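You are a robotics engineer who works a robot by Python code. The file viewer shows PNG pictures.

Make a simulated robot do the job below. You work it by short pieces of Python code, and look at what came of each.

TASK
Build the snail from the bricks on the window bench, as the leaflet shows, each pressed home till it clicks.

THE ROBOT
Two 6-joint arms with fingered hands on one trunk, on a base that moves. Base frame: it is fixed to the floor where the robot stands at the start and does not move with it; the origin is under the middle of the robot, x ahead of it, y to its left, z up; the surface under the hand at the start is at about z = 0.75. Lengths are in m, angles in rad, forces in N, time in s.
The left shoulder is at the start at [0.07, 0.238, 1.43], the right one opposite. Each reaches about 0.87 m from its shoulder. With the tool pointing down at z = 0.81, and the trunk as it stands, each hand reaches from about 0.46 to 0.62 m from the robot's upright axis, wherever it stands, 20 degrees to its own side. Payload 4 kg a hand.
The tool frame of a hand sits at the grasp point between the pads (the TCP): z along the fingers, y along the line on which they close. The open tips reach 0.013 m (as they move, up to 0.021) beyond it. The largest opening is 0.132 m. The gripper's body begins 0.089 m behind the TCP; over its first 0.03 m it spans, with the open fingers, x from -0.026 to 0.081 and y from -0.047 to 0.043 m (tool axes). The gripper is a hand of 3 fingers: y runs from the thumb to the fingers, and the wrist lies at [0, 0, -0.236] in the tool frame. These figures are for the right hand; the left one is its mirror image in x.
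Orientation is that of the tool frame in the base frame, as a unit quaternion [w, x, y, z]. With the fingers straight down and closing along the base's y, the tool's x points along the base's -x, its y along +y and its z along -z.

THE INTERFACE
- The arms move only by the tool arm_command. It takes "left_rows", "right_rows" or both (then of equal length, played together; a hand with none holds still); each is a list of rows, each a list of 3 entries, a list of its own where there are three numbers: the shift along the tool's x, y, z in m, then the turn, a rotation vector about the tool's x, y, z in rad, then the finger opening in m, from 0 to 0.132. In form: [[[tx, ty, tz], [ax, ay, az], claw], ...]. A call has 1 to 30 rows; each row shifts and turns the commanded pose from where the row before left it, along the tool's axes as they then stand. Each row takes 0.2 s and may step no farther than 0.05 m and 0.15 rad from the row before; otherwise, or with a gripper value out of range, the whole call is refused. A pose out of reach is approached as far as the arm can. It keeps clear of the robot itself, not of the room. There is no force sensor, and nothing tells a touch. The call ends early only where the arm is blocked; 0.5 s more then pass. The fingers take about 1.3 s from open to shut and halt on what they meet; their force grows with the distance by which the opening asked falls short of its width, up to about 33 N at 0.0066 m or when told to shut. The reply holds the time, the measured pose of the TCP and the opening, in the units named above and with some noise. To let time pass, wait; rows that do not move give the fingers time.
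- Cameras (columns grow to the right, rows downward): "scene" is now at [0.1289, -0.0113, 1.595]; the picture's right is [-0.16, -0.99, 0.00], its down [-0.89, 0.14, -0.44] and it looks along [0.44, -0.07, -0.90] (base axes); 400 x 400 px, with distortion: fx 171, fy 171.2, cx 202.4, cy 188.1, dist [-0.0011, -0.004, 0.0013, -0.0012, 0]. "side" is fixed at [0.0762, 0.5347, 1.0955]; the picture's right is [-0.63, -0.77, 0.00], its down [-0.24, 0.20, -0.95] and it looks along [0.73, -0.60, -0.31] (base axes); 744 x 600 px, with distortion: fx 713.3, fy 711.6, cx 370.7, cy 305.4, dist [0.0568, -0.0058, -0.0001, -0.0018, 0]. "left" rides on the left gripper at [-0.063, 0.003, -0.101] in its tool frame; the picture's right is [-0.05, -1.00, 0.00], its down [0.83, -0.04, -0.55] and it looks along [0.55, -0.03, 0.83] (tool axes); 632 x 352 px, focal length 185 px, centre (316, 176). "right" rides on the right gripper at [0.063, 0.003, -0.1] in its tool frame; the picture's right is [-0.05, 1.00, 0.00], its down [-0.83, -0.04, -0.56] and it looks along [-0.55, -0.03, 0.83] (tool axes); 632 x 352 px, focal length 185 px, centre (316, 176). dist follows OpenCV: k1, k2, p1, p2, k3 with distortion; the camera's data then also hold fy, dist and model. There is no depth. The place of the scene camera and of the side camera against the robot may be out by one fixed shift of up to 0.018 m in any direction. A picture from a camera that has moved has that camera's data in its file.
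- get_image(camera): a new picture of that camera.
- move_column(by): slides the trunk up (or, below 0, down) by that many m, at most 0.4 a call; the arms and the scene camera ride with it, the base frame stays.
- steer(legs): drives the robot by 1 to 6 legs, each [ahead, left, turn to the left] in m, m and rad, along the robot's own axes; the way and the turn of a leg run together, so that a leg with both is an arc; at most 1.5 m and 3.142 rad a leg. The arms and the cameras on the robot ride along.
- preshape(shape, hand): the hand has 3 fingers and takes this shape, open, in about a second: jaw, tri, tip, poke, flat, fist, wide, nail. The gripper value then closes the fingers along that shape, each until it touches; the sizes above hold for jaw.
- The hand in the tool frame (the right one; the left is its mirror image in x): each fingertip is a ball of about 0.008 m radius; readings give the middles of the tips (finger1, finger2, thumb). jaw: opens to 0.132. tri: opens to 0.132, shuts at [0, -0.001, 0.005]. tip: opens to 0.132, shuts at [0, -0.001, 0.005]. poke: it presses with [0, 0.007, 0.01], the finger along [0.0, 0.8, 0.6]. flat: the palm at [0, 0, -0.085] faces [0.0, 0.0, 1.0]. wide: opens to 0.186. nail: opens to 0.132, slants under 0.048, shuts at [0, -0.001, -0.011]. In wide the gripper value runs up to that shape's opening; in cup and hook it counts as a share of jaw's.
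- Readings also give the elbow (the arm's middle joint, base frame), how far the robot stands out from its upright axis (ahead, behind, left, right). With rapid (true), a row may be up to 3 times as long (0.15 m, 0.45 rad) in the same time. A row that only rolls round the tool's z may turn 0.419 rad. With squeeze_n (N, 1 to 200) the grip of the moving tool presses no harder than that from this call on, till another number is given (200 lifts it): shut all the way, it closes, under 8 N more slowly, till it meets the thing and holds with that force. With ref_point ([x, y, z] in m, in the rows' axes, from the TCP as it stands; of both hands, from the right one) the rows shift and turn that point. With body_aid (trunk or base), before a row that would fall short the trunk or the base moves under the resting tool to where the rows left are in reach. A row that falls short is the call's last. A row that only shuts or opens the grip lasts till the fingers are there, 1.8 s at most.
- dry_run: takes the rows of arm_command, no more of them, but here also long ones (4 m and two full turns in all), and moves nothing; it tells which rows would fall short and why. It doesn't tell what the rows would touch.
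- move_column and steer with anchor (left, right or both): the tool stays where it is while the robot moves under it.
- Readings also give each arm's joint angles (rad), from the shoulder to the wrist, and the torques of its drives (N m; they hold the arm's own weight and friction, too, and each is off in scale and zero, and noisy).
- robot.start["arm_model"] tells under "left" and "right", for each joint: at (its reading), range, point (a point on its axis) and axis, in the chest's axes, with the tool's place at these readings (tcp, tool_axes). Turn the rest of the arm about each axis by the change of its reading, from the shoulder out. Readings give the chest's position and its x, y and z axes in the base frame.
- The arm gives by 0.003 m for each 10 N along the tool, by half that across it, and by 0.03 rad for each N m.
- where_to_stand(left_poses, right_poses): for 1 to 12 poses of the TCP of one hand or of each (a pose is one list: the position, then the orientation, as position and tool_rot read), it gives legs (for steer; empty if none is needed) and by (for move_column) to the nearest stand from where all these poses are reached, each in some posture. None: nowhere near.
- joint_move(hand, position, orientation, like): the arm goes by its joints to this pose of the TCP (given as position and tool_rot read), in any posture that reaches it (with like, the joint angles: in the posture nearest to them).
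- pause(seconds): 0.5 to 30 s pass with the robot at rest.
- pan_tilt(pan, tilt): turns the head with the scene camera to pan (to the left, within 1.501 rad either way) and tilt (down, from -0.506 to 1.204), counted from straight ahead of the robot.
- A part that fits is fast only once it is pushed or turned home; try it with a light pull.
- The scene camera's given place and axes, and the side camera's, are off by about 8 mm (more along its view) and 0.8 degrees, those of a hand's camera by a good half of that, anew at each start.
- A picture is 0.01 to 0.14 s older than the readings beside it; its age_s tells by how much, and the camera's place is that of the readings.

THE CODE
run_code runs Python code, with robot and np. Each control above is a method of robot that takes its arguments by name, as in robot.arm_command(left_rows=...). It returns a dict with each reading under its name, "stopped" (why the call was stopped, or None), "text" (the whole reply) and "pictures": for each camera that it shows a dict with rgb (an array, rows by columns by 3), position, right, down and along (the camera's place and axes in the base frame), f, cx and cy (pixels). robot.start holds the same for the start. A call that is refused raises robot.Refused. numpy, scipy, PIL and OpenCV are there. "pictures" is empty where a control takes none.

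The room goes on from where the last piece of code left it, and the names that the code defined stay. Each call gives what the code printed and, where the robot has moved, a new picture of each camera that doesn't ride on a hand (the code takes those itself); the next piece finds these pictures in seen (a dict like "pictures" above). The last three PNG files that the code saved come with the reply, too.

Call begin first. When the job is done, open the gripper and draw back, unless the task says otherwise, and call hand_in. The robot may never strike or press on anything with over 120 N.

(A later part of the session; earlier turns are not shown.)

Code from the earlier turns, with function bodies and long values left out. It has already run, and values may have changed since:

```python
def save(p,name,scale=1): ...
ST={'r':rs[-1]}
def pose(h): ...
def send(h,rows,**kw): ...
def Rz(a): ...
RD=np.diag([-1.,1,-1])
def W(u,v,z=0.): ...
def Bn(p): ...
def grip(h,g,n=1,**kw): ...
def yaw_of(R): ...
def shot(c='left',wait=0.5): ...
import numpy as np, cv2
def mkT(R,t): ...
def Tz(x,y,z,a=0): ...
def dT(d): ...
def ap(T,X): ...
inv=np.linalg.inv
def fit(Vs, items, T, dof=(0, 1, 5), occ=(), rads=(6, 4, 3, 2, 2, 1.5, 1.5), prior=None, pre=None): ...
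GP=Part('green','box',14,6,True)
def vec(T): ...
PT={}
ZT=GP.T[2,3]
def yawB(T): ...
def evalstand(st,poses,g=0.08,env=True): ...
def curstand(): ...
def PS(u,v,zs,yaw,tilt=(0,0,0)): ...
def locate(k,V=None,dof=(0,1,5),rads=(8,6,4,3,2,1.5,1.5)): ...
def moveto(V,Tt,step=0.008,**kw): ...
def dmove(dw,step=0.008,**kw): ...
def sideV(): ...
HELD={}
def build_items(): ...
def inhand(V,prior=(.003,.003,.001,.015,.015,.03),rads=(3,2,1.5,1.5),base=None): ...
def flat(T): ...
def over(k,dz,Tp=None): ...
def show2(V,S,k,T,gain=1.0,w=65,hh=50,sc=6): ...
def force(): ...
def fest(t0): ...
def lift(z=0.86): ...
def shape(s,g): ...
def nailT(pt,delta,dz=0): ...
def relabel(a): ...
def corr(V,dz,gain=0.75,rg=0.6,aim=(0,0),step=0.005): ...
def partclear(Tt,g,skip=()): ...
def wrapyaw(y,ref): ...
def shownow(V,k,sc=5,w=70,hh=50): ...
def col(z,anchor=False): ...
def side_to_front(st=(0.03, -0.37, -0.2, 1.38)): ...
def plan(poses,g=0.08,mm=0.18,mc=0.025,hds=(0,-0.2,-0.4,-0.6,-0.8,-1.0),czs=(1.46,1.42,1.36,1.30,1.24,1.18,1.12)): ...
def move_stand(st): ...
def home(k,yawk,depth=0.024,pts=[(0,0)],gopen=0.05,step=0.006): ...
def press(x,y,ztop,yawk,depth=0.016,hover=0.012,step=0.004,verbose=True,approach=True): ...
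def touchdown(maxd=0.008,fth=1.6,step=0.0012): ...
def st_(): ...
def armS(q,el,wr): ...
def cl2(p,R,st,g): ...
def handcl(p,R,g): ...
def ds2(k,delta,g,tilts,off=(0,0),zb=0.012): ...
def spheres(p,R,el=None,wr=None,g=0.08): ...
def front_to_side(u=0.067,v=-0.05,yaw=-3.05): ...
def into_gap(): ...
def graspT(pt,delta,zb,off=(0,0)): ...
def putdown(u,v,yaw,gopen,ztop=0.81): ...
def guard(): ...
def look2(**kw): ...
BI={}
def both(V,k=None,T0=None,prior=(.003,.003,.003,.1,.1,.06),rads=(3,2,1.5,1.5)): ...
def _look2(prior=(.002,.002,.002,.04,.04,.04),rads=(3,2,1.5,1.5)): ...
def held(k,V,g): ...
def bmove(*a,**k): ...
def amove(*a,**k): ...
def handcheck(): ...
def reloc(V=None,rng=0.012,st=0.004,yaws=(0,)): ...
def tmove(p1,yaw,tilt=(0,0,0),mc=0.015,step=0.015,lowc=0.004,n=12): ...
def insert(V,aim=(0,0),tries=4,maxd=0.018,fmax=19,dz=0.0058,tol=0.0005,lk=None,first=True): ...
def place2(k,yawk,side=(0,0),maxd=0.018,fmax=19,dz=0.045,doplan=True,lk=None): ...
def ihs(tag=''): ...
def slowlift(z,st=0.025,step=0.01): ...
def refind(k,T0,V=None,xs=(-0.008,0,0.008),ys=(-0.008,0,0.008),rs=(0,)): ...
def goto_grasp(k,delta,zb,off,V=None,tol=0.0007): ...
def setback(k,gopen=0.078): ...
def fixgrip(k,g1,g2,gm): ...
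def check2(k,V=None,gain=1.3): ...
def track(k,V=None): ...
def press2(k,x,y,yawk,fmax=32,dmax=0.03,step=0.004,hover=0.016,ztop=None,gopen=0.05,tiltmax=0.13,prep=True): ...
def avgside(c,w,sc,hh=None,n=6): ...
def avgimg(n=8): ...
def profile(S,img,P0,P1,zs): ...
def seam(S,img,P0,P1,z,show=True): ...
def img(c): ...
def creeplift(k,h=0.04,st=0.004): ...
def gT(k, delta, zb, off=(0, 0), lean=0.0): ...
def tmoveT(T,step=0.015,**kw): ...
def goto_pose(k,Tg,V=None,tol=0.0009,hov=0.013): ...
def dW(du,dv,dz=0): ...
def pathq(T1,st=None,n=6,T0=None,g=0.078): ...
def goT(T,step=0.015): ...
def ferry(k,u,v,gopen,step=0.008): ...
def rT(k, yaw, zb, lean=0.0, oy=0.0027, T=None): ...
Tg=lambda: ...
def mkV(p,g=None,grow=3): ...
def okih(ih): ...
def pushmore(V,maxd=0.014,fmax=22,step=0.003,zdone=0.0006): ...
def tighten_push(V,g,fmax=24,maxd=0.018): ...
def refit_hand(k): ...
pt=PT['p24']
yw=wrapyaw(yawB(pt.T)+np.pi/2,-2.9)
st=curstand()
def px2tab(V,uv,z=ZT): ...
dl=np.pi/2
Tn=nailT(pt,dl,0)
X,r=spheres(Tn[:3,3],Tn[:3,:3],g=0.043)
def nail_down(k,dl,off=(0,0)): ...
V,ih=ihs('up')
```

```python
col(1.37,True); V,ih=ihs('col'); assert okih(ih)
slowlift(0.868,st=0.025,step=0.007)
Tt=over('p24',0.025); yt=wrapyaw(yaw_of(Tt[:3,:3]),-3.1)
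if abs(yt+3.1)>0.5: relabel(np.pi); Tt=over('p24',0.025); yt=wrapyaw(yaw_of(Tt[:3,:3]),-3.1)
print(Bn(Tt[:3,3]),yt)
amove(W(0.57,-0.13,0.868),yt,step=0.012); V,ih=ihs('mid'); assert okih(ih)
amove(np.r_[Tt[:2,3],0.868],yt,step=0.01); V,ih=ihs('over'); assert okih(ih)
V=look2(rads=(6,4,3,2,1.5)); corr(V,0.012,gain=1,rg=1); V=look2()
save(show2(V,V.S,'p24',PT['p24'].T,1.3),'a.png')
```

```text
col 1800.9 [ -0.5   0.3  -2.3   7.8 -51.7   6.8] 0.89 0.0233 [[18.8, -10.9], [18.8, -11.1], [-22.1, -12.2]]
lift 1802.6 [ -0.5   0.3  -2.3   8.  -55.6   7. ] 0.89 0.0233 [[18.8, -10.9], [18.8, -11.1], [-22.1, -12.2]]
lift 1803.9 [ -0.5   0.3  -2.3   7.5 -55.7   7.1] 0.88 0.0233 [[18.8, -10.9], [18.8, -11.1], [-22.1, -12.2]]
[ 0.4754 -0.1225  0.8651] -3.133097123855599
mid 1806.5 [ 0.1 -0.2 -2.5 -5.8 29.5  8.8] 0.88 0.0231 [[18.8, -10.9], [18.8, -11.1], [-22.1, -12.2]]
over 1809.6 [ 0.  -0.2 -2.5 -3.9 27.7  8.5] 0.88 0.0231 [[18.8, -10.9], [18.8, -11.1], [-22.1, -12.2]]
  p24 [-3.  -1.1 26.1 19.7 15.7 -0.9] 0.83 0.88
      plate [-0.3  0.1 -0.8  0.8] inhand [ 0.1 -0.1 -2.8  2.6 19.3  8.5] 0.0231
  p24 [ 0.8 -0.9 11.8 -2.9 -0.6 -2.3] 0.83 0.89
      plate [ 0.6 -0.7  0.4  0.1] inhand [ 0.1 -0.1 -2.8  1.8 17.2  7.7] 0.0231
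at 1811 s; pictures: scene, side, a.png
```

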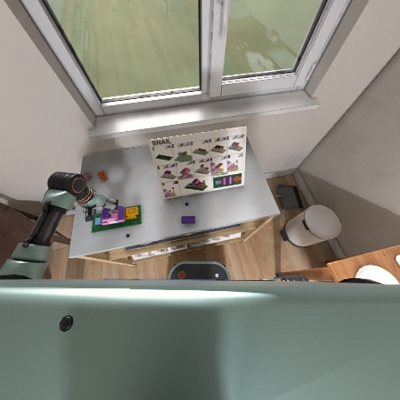

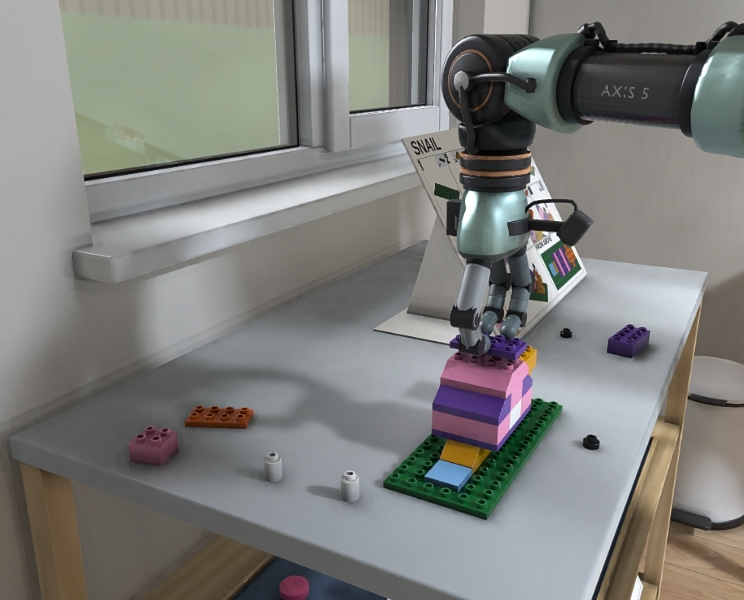

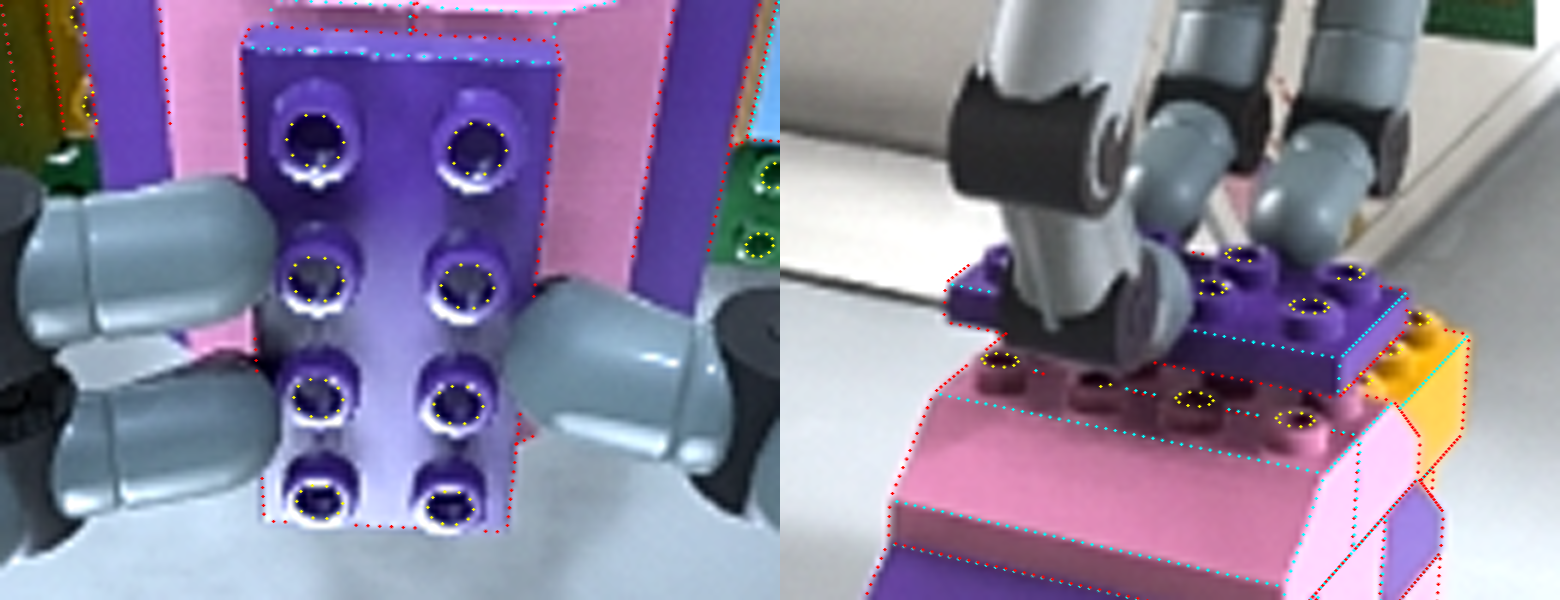

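```python
V=insert(V,maxd=0.010,fmax=9)
save(show2(V,V.S,'p24',PT['p24'].T,1.3),'a.png'); print(V.err*1000,V.F)
```

```text
p24 [ 0.3 -0.9  5.7 -2.4 -1.1 -2.8] 0.79 0.9
      plate [-0.6  0.5 -0.2  1.2] inhand [ 0.1 -0.  -2.9  1.  16.7  7. ] 0.0231
  p24 [ 0.2  0.7  6.1 -2.4 -0.2 -2.9] 0.85 0.9
      plate [ 0.5  0.   0.  -1. ] inhand [ 0.1 -0.  -2.9  1.6 17.4  7.1] 0.0231
  p24 [-0.   0.3  5.4  4.1 -5.3  5.6] 0.83 0.9
      plate [0.1 0.4 1.  0.4] inhand [ 0.1 -0.1 -2.9  0.2 14.4  6.9] 0.0231
  p24 [-0.6 -0.3  4.1  8.  -6.5  6.2] 0.8 0.9
      plate [-0.5 -0.8 -0.   0. ] inhand [ 0.1 -0.1 -2.8  2.8 12.7  7.3] 0.0231
    d 2 F 1.4
  p24 [-0.   0.3  3.4  5.3 -2.5  2.5] 0.86 0.89
      plate [-0.3 -0.3  0.6 -0.4] inhand [ 0.1  0.  -2.6 -0.5 16.5  3.5] 0.0234
    d 4 F 3.9
  p24 [ 0.   0.3  3.4  5.2 -2.1  1.7] 0.87 0.9
    d 6 F 5.8
  p24 [ 0.   0.3  3.2  6.6 -1.1  2.7] 0.84 0.9
    d 9 F 9.6
[ 0.0158  0.3099  3.2042  6.6148 -1.1051  2.708 ] 9.575000559343335
at 1818 s; pictures: scene, side, a.png
```

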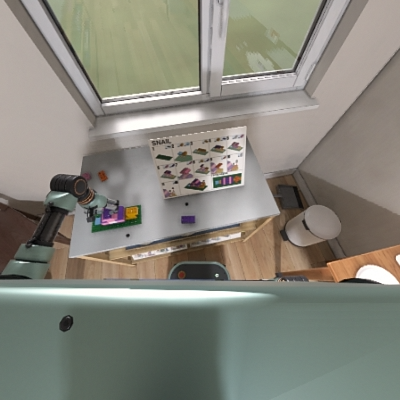

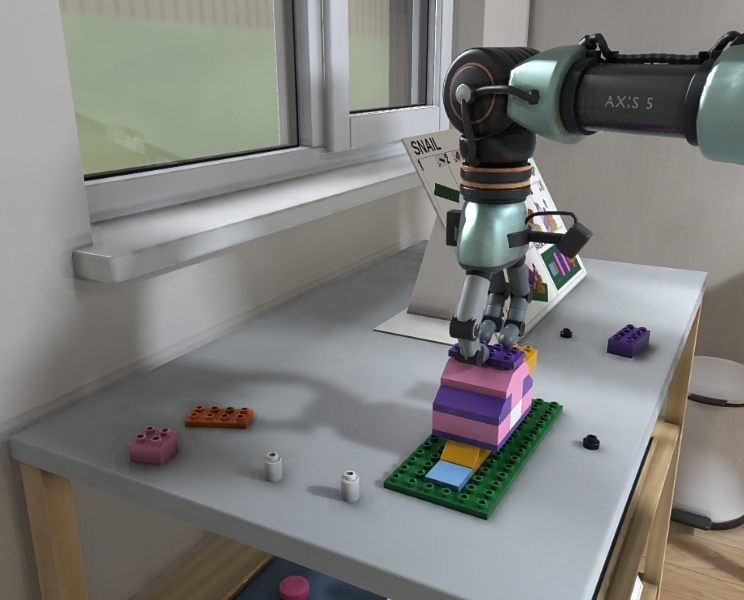

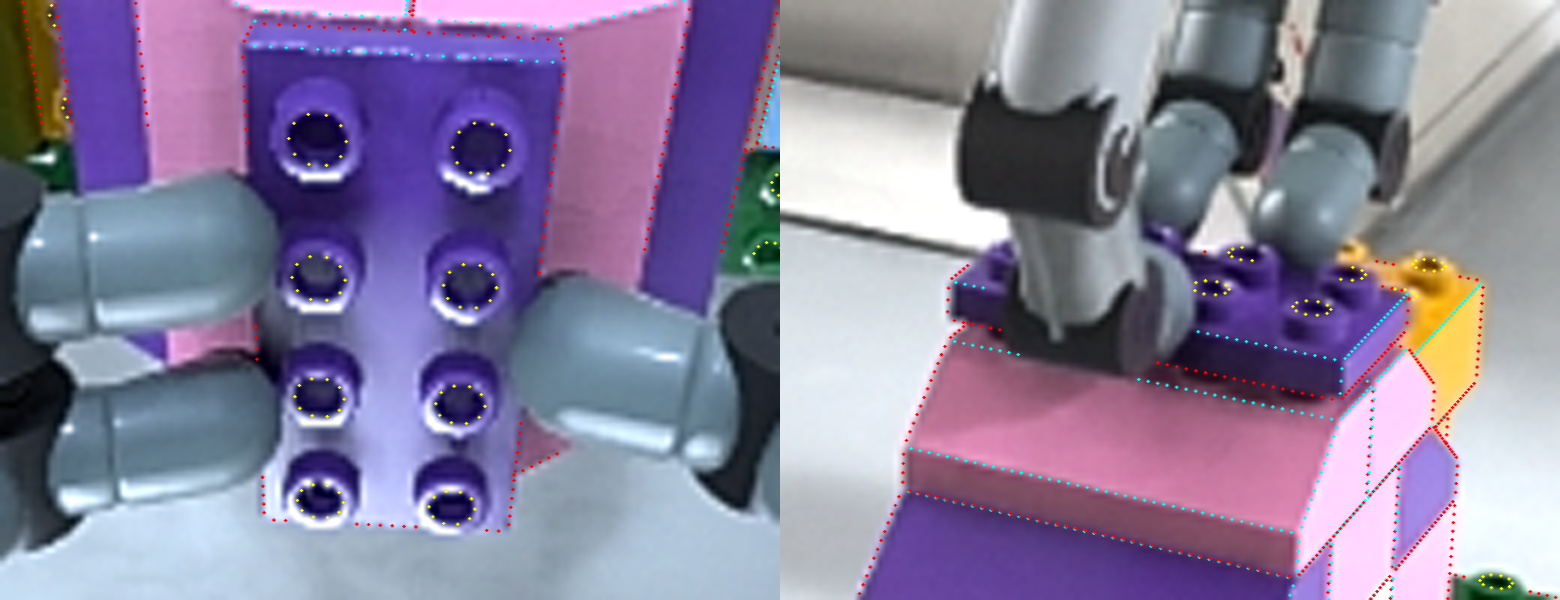

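```python
t0=V.t0
for i in range(3):
    dmove([0,0,-0.003],0.002); V=look2(); F=fest(t0); print('F',round(F,1))
    if V.err[2]<0.0006 or F>19 or V.ih[2]>1.5: break
dmove([0,0,max(0,F-2)/1600],0.003); grip('left',0.044); HELD.clear(); dmove([0,0,0.045],0.008)
shape('jaw',0.05); V=check2('p24'); save(V.img,'a.png'); print(V.err*1000)
```

```text
p24 [0.  0.3 2.8 5.7 8.  2. ] 0.84 0.9
F 14.6
  p24 [ 0.   0.3  1.9  4.8 98.1 -3.7] 0.77 0.89
      plate [ 0.2 -0.7  0.2 -0.6] inhand [ -1.   -0.1   0.8  -2.8 117.7   0. ] 0.0254
F 14.6
  p24 [-0.   0.4  1.   8.1 68.9 -2.3] 0.79 0.9
      plate [0.3 1.2 0.1 1. ] inhand [-1.2 -0.1  0.9 -0.6 90.   1.8] 0.0255
F 17.9
p24 plate [ 0.3 -1.6 -4.5  3.7] 0.28
  p24 [ 1.9  0.9 -1.3 23.  -5.  75.3] 0.29 0.26
  p24 [ 1.4  4.  -0.5 12.3 50.1 75.4] 0.29 0.27
  p24 [  0.9  -0.6   6.3 -16.5  -4.5  65.7] 0.25 0.26
[ 1.9333  0.8546 -1.3393 22.997  -5.0247 75.2549]
at 1830 s; pictures: scene, side, a.png
```

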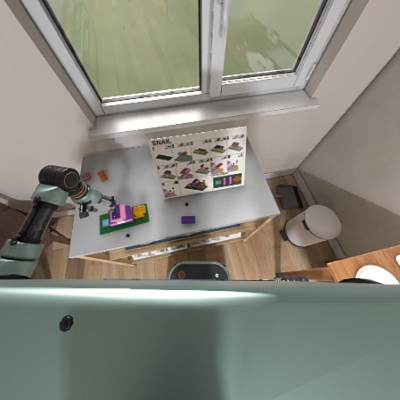

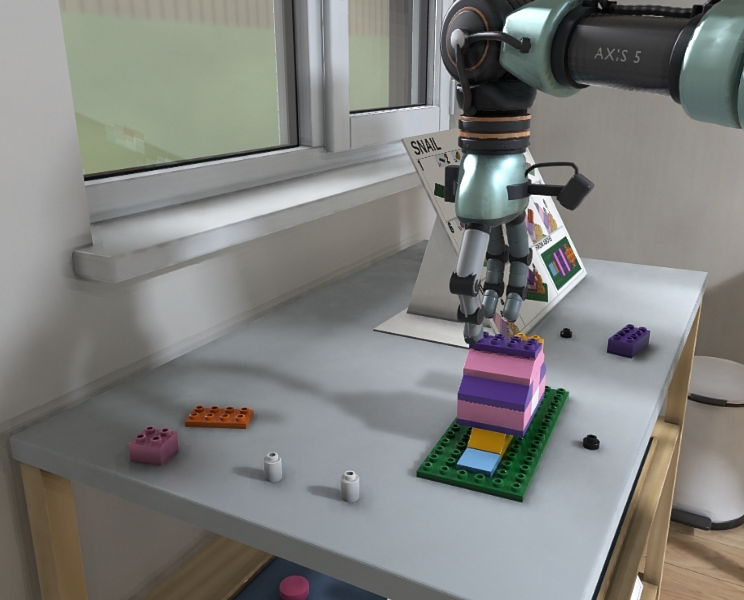

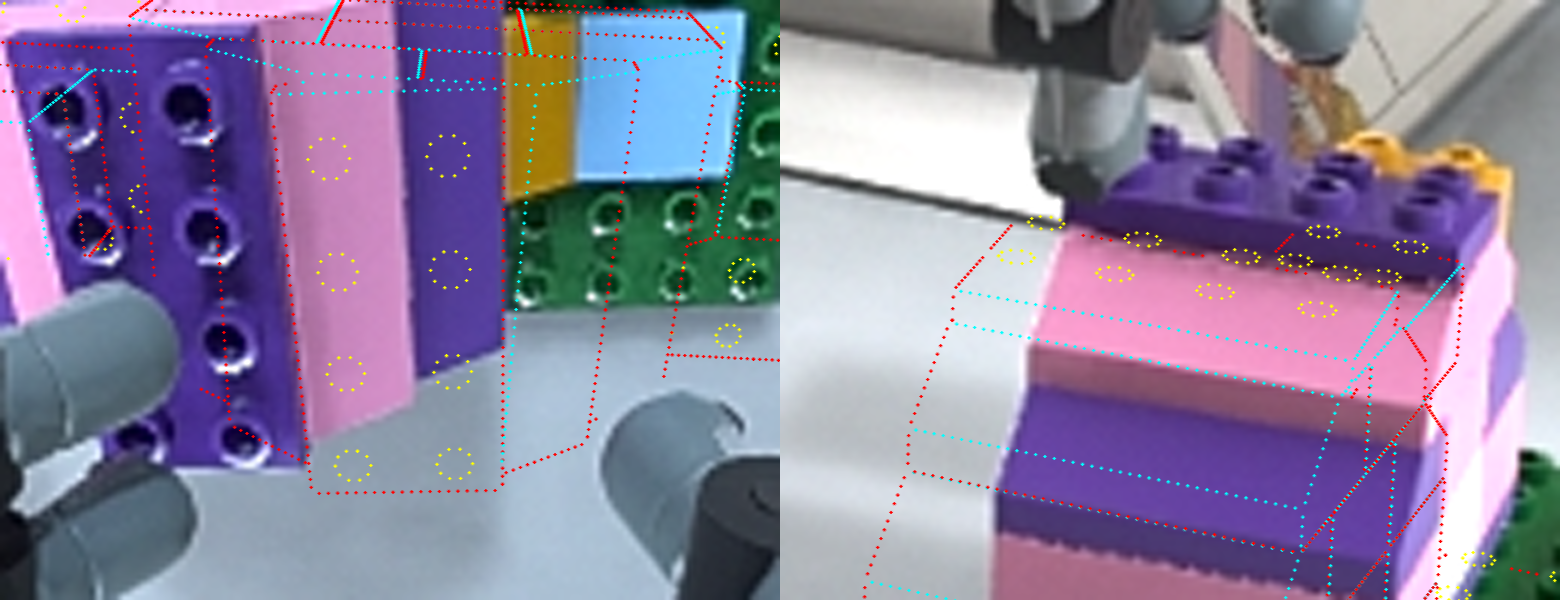

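```python
print(Bn(pose('left')[0])-[0,0,ZT],ST['r']['left_grip_width'])
V=mkV(shot()); S=sideV(); T0=GP.T.copy(); res=[]
for a in (0.05,0.12,0.2):
  for dx in (0.02,0.028,0.036):
    for dy in (-0.016,-0.008,0.0):
        T,info=fit([V],build_items(),T0@dT([dx,dy,0,0,0,a]),dof=[0,1,5],rads=(6,4,3,2)); res.append((info['inl'],T))
res.sort(key=lambda x:-x[0]); print([(round(r[0],2),(vec(inv(T0)@r[1])[[0,1,5]]*1000).round(0).tolist()) for r in res[:4]])
GP.T=flat(res[0][1]); V=check2('p24'); save(V.img,'a.png'); save(V.p,'b.png',2); print(Bn(GP.T[:3,3]),yawB(GP.T))
```

```text
[ 0.4778 -0.1227  0.1318] 0.0497
[(0.79, [34.0, -6.0, 87.0]), (0.79, [34.0, -6.0, 87.0]), (0.79, [34.0, -6.0, 87.0]), (0.79, [34.0, -6.0, 87.0])]
p24 plate [-0.  -0.2  0.3 -0.7] 0.89
  p24 [ 0.2  0.5  0.7  6.1 48.3  0.5] 0.74 0.86
  p24 [ 0.2  0.4  0.7  6.  48.   0.5] 0.75 0.86
  p24 [ 0.2  0.4  0.7  6.8 47.9  0.6] 0.74 0.86
[ 0.4691 -0.1559  0.7508] -1.4656692878133961
at 1831 s; pictures: scene, side, a.png, b.png
```

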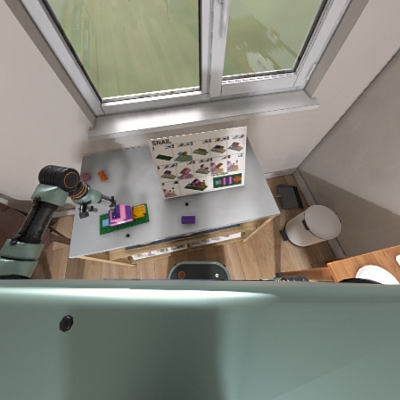

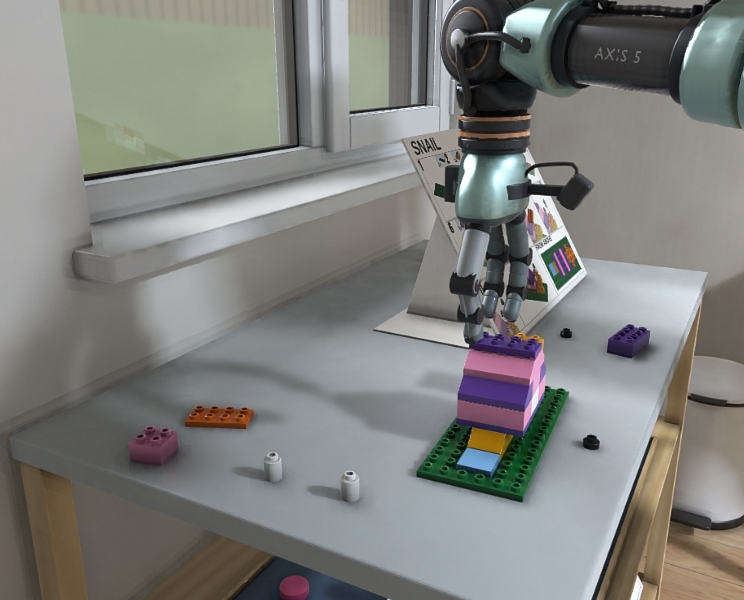

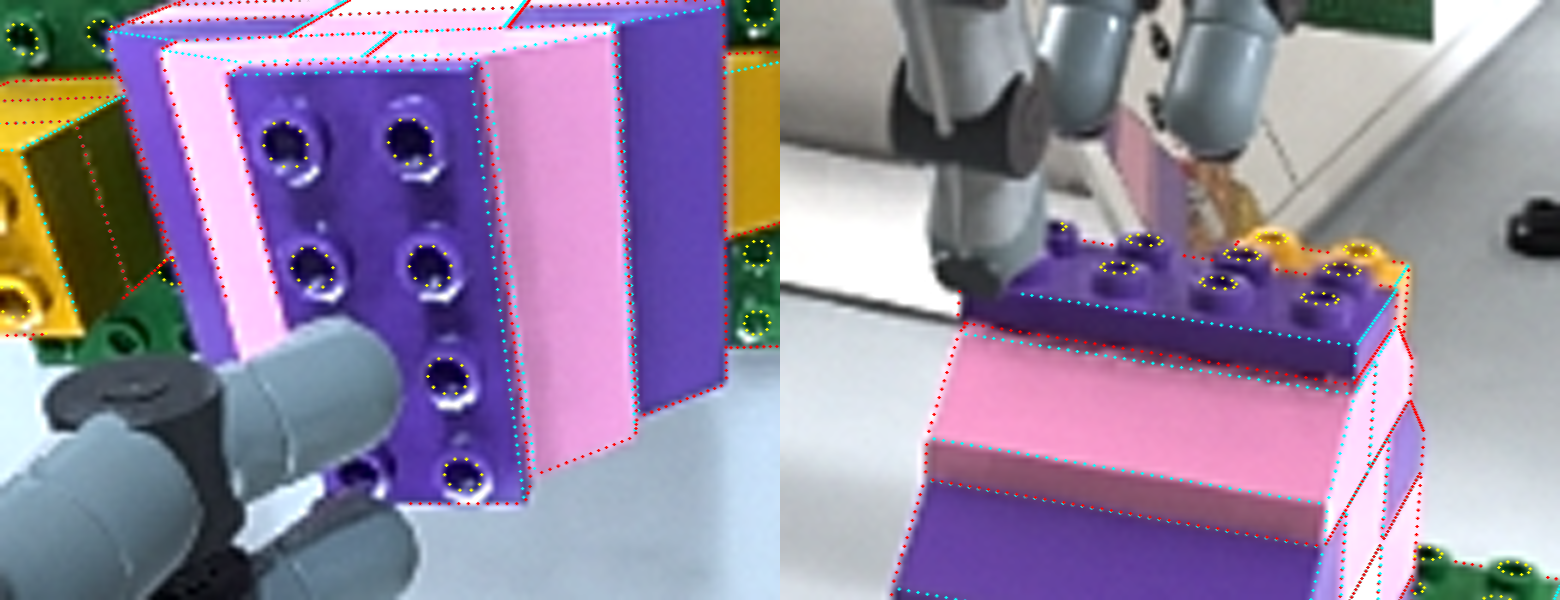

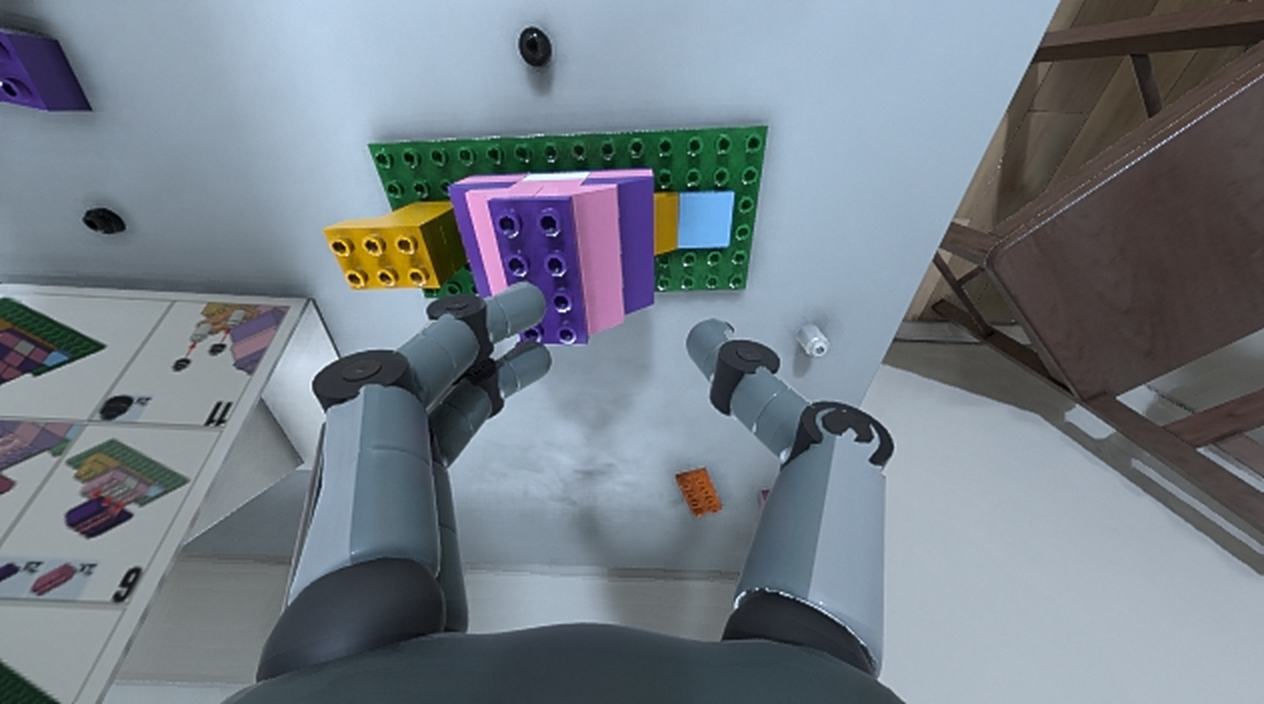

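```python
V=home('p24',-1,depth=0.024,pts=[(-0.0005,-0.008)]); V2=check2('p24'); save(V2.img,'a.png'); save(V.side,'b.png'); print(V2.err*1000,Bn(GP.T[:3,3]),yawB(GP.T))
```

```text
press  | d6 [-0.3 -0.7 -0.4] F13 | d12 [ 0.7  0.7 -5.5] F13 | d18 [ 0.8  0.5 -4.9] F29 | d24 [ 0.8  0.8 -5.5] F40
p24 plate [-0.1  1.5  0.8  2.5] 0.93
  p24 [ 0.1  0.3 -0.4 -2.9 -6.2  0.1] 0.83 0.85
p24 plate [-0.  -0.   0.8 -0. ] 0.92
  p24 [ 0.1  0.3 -0.4 -3.1 -5.9  0.4] 0.82 0.85
  p24 [ 0.1  0.3 -0.4 -3.2 -7.1  0.2] 0.82 0.86
  p24 [ 1.5 -0.7  4.5 -4.5 43.9  0.5] 0.5 0.87
[ 0.0768  0.2727 -0.3702 -3.1199 -5.86    0.3653] [ 0.4713 -0.155   0.7508] -1.4646282750693083
at 1852 s; pictures: scene, side, a.png, b.png
```

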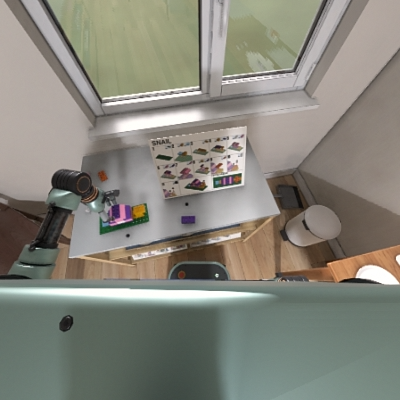

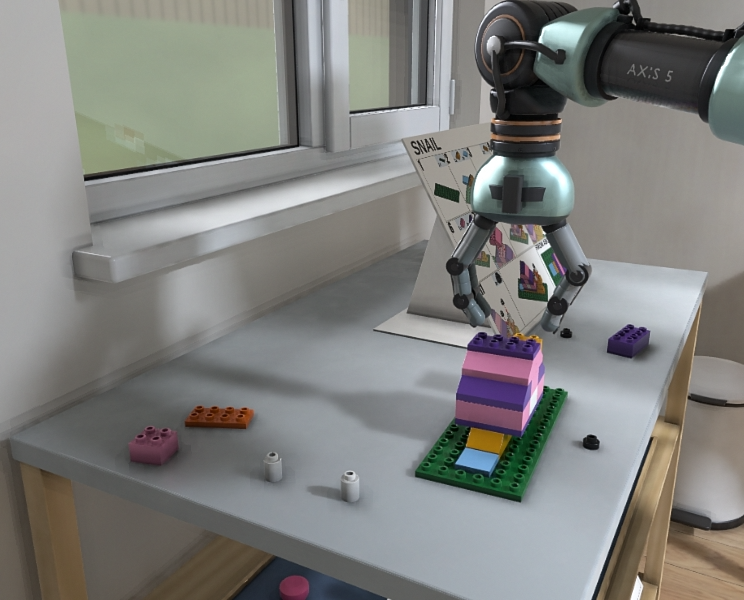

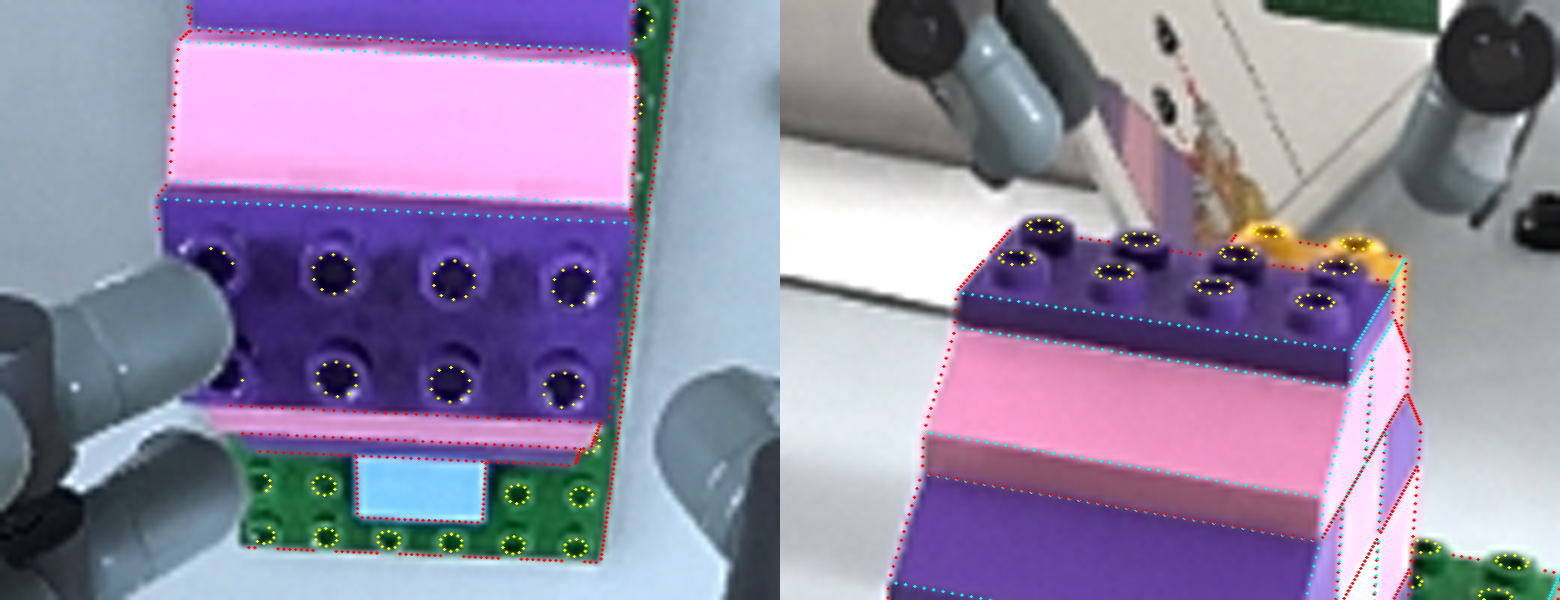

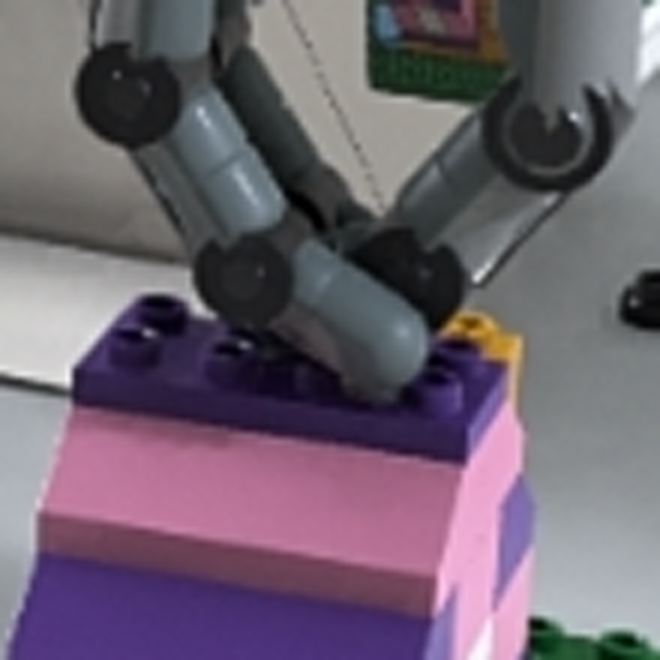

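```python
ZSAFE=0.895; lift(0.9); pt=PT['org']; c=Bn(pt.T[:3,3]); yw=wrapyaw(yawB(pt.T)+np.pi,-1.2)
pl=plan(PS(c[0],c[1],[0.752,0.82],yw),g=0.06); print(yw,pl)
amove(W(0.60,-0.09,0.895),-1.3); amove(W(0.66,-0.06,0.85),yw); move_stand(pl[0]); print(curstand(),Bn(pose('left')[0]))
amove(np.r_[pt.T[:2,3],0.82],yw); shape('nail',0.0525); amove(np.r_[pt.T[:2,3],0.785],yw,step=0.012)
oT=lambda dz:pt.T@mkT(Rz(np.pi)@RD,[0,0,dz]); zc=0.0064+0.0086-0.0082
V=locate('org'); print(partclear(oT(zc),0.0525,['org']))
moveto(V,oT(zc+0.009)); V=locate('org',rads=(3,2,1.5,1.5)); moveto(V,oT(zc+0.005),step=0.004)
for i in range(3):
    V=locate('org',rads=(3,2,1.5,1.5)); e=vec(inv(V.tool)@oT(zc+0.005)); print((e*1000).round(1))
    if np.abs(e[:2]).max()<0.0006: break
    moveto(V,V.tool@dT(e*0.7))
t0=touchdown(fth=1.8,maxd=0.0085)
V=locate('org',rads=(3,2,1.5,1.5)); print((vec(inv(V.tool)@oT(zc))*1000).round(1)); st_()
save(shownow(V,'org',w=85,hh=70),'a.png')
```

```text
-1.1342831860784646 (array([ 0.0303, -0.42  , -0.4   ,  1.18  ]), np.float64(0.24542068125755978), np.float64(0.06146243572166794))
base [ 0.0312 -0.4313 -0.397 ]
stand [ 0.0312 -0.4313 -0.397   1.1818] tcp [ 0.7231 -0.1984  0.8509]
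[ 0.0312 -0.4313 -0.397   1.1818] [ 0.7231 -0.1984  0.8509]
org moved [-0.2  1.6  0.   0.   0.   3.3] 320 0.93 0.15
(0.0325, 'sp3')
org moved [ 0.3 -1.6  0.   0.   0.  -1.4] 255 0.95 0.15
org moved [-0.2  0.9  0.   0.   0.   0.3] 245 0.93 0.14
[-0.2 -0.2  0.7 -3.7  6.5  6.3]
   touch 1.2 12.2 -0.1
   touch 2.4 9.5 -0.5
   touch 3.6 8.8 -0.1
   touch 4.8 8.2 -0.7
   touch 6.0 6.3 -0.5
   touch 7.2 6.2 1.4
   touch 8.4 6.2 4.1
org moved [-0.3 -1.1  0.   0.   0.   0.1] 225 0.92 0.12
[-0.6 -0.8 -0.7 -5.3  7.2  6. ]
  w 0.0518 F 3.6 z 6.2 [[34.2, -7.9], [33.5, -8.1], [-34.5, -9.5]]
at 1881 s; pictures: scene, side, a.png
```

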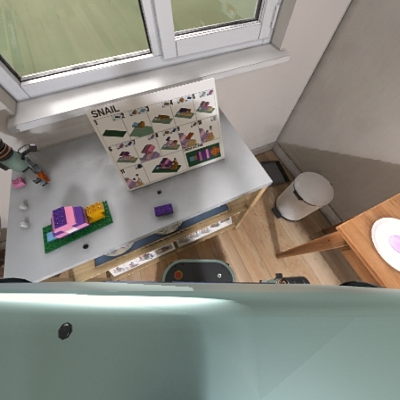

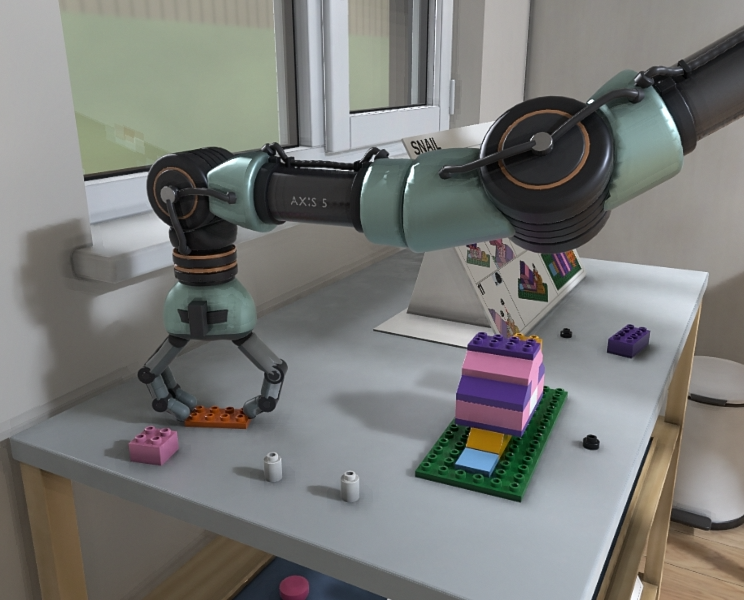

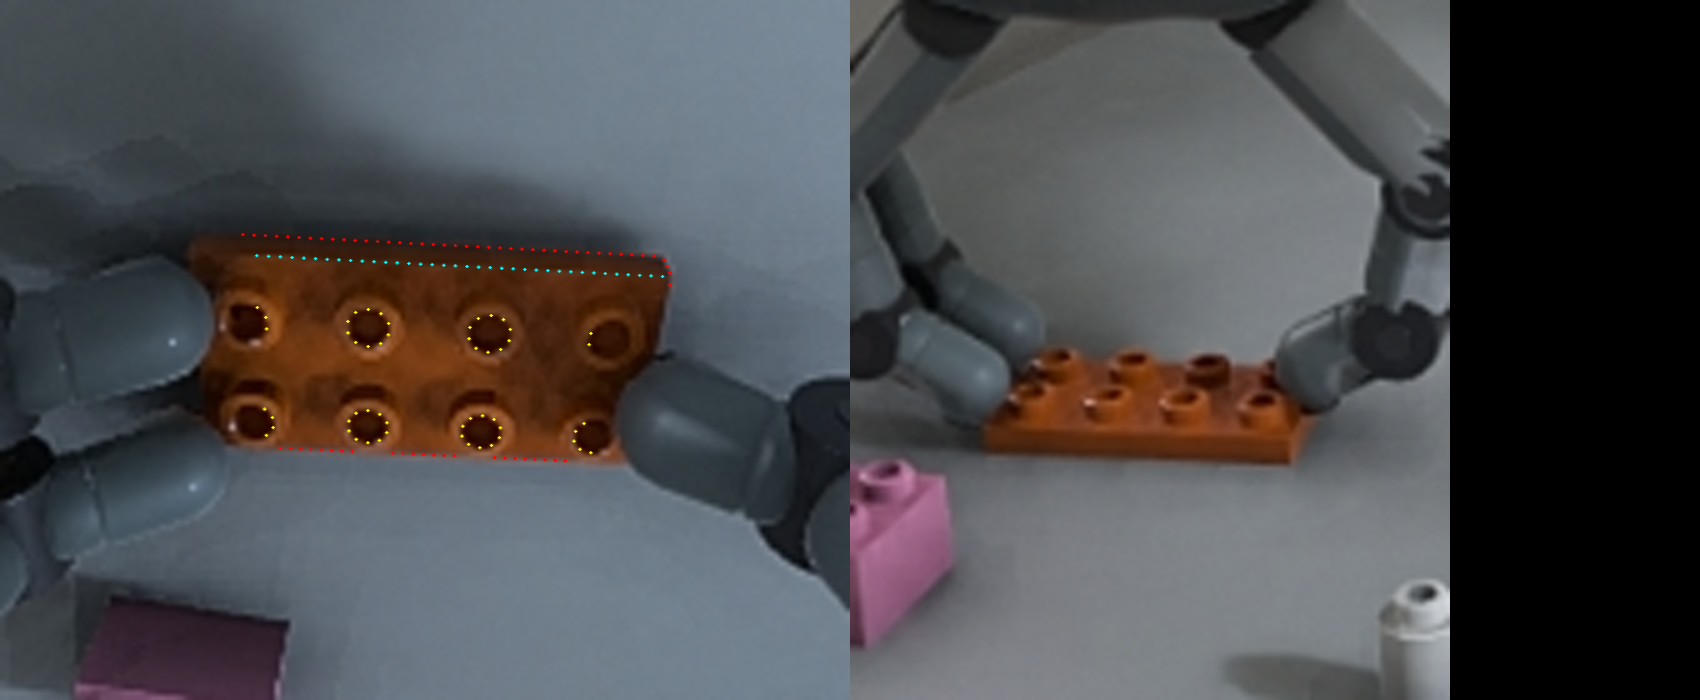

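```python
send('left',[[[0,0,0.0006],[0,0,0],0.049],[[0,0,0.0006],[0,0,0],0.044],[[0,0,0],[0,0,0],0.044],[[0,0,0],[0,0,0],0.044]],squeeze_n=15); st_()
grip('left',0.0,2,squeeze_n=12); st_()
V=locate('org',rads=(3,2,1.5,1.5)); held('org',V,0.049)
dmove([0,0,0.004],0.002); st_()
dmove([0,0,0.004],0.002); st_()
V=mkV(shot(),0.049); print(inhand(V,(.003,.003,.004,.05,.05,.03),rads=(5,3,2,1.5,1.5)), Bn(pt.T[:3,3])-[0,0,ZT])
save(shownow(V,'org',w=85,hh=70),'a.png')
```

```text
w 0.0516 F 3.9 z 4.9 [[34.2, -7.9], [33.5, -8.1], [-34.1, -10.7]]
  w 0.0515 F 3.7 z 4.8 [[34.2, -7.9], [33.5, -8.1], [-34.1, -10.7]]
org moved [-0.6  1.1  0.   0.   0.  -7.1] 220 0.93 0.13
  w 0.0516 F -0.6 z 5.6 [[34.2, -7.9], [33.5, -8.1], [-34.1, -10.7]]
  w 0.0516 F -0.5 z 9.7 [[34.2, -7.9], [33.5, -8.1], [-34.1, -10.7]]
(array([ 0.284 ,  0.0682, -0.4605,  0.463 , -4.341 , -0.0418]), 0.93, 0.12) [ 0.7298 -0.0328  0.004 ]
at 1888 s; pictures: scene, side, a.png
```

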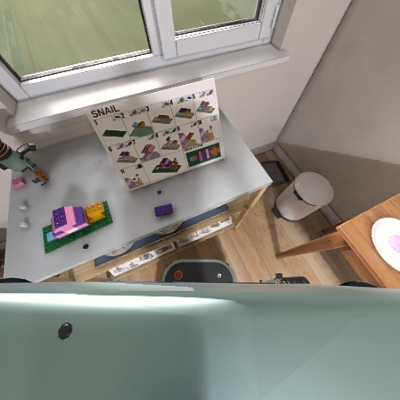

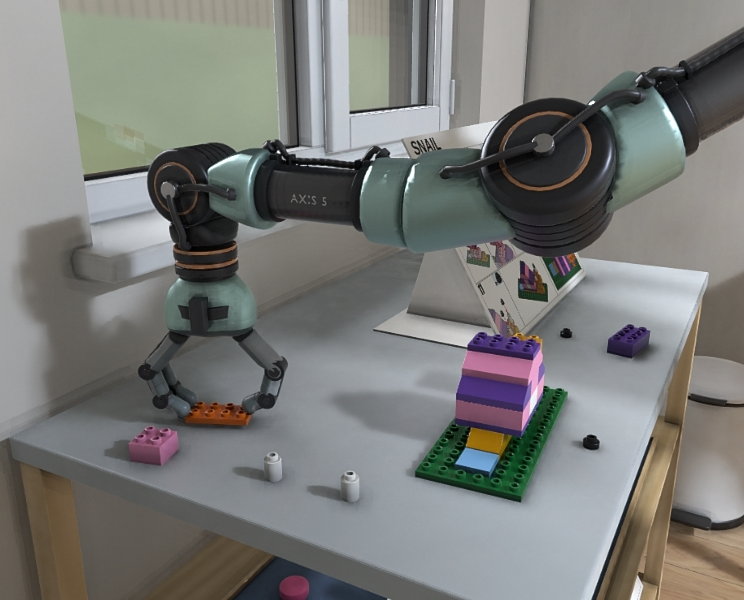

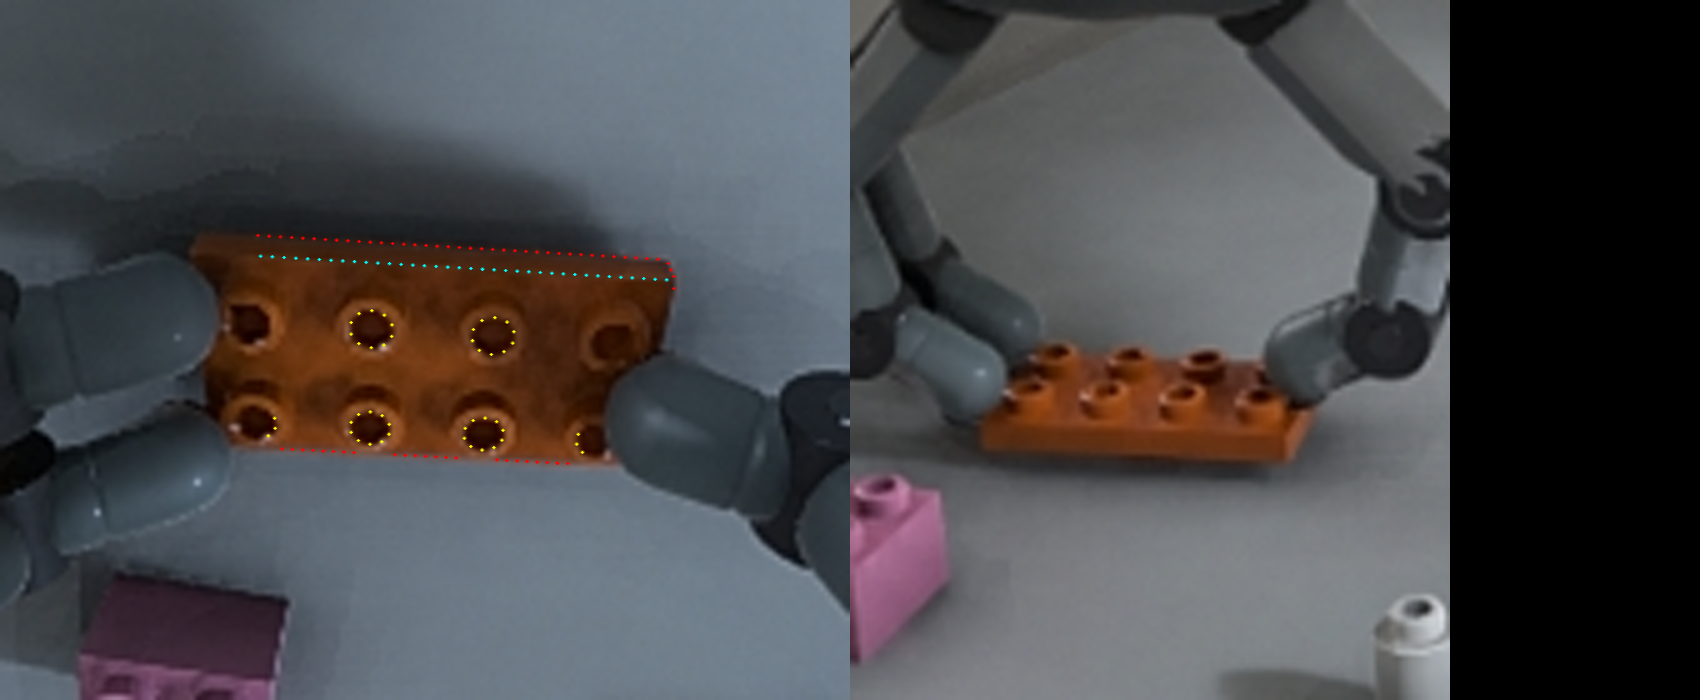

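```python
z=pose('left')[0][2]
amove(W(0.67,-0.13,z+0.002),-1.4,step=0.008,lowc=0.004); V,ih=ihs('side'); assert okih(ih)
dmove([0,0,0.036],0.006); V,ih=ihs('up'); assert okih(ih)
col(1.30,True); V,ih=ihs('col'); assert okih(ih)
amove(W(0.62,-0.15,0.81),-1.47,step=0.01); col(1.36,True); V,ih=ihs('col'); assert okih(ih)
Tt=over('org',0.03); yt=wrapyaw(yaw_of(Tt[:3,:3]),-1.47)
if abs(yt+1.47)>0.5: relabel(np.pi); Tt=over('org',0.03); yt=wrapyaw(yaw_of(Tt[:3,:3]),-1.47)
c=Bn(Tt[:3,3]); print(c,yt,curstand(),evalstand(curstand(),PS(c[0],c[1],[0.80,0.86],yt),0.052)[:2],partclear(over('org',0),0.06,['org']))
print(plan(PS(c[0],c[1],[0.80,0.87],yt),g=0.052))
```

```text
side 1891.8 [ 0.3  0.  -0.4  4.5 -3.9  3.7] 0.95 0.0516 [[34.2, -7.9], [33.5, -8.1], [-34.1, -10.7]]
up 1893.8 [ 0.3  0.1 -0.5 10.9  4.4  7.8] 0.95 0.0516 [[34.2, -7.9], [33.5, -8.1], [-34.1, -10.7]]
col 1896.5 [ 0.4  0.1 -0.5 13.5  4.1  8.3] 0.94 0.0516 [[34.2, -7.9], [33.5, -8.1], [-34.1, -10.7]]
col 1900.3 [ 0.4  0.1 -0.6 10.6  0.4  7. ] 0.92 0.0516 [[32.7, -8.1], [33.5, -8.1], [-34.1, -10.7]]
[ 0.481  -0.2346  0.8504] -1.4594375696704895 [ 0.0312 -0.4313 -0.397   1.3611] (np.float64(0.3428219534355419), np.float64(0.10021768998401294)) (0.0131, 'y3')
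(array([ 0.0312, -0.4313, -0.397 ,  1.3611]), np.float64(0.324863760040105), np.float64(0.10021768998401294))
at 1900 s; pictures: scene, side
```

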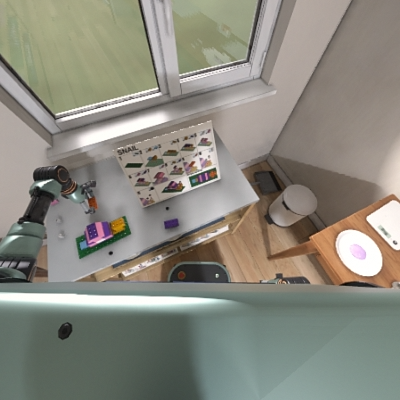

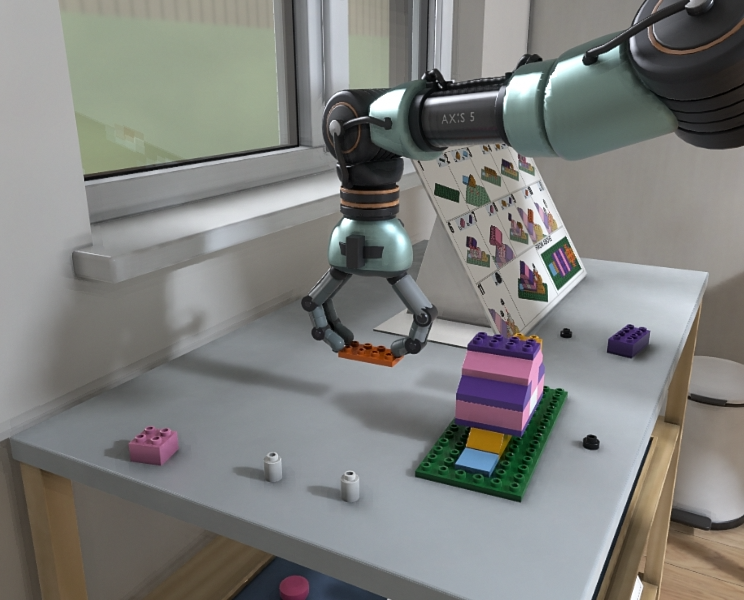

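```python
slowlift(0.858,st=0.025,step=0.007)
amove(W(0.58,-0.225,0.858),yt,step=0.01); amove(np.r_[Tt[:2,3],0.858],yt,step=0.01); V,ih=ihs('over'); assert okih(ih)
V=look2(rads=(6,4,3,2,1.5)); print(V.ih.round(1),BI['sd'])
corr(V,0.022,gain=1,rg=1); V=look2(); print(V.ih.round(1),BI['sd'])
corr(V,0.011,gain=0.9,rg=0.7); V=look2(); print(V.ih.round(1),BI['sd'])
save(show2(V,V.S,'org',PT['org'].T,1.3,w=85,hh=70,sc=5),'a.png')
```

```text
lift 1902.1 [ -0.5  -0.1  -0.7 -12.2  -0.2   7.2] 0.93 0.0516 [[32.7, -8.1], [33.5, -8.1], [-34.1, -10.7]]
lift 1903.7 [-0.6 -0.7 -1.1 11.5 10.9  7.7] 0.91 0.0515 [[32.7, -8.1], [33.2, -8.7], [-34.3, -8.9]]
over 1909.8 [-0.3 -0.2 -0.4  0.4 22.8  7.3] 0.93 0.0516 [[32.7, -8.1], [34.2, -8.4], [-34.3, -8.9]]
  org [ 1.1 -0.  37.4 19.2 29.7 -5.4] 0.77 0.86
[ 0.1 -0.1  0.3 12.7 14.6  1.1] [0.0001 0.0001 0.0001 0.0057 0.0083 0.0054]
  org [  0.3   1.1  21.6 -13.6 -18.9  -7.3] 0.81 0.85
[ 0.2  0.4  0.1  0.8 -1.9 -0.9] [0.0001 0.0001 0.0001 0.0058 0.0084 0.0053]
  org [  0.5   0.   10.7 -10.   -8.9   2.8] 0.78 0.86
[ 0.1  0.4  0.  -3.1 -6.7  0.9] [0.0001 0.0001 0.0001 0.0072 0.0095 0.0057]
at 1913 s; pictures: scene, side, a.png
```

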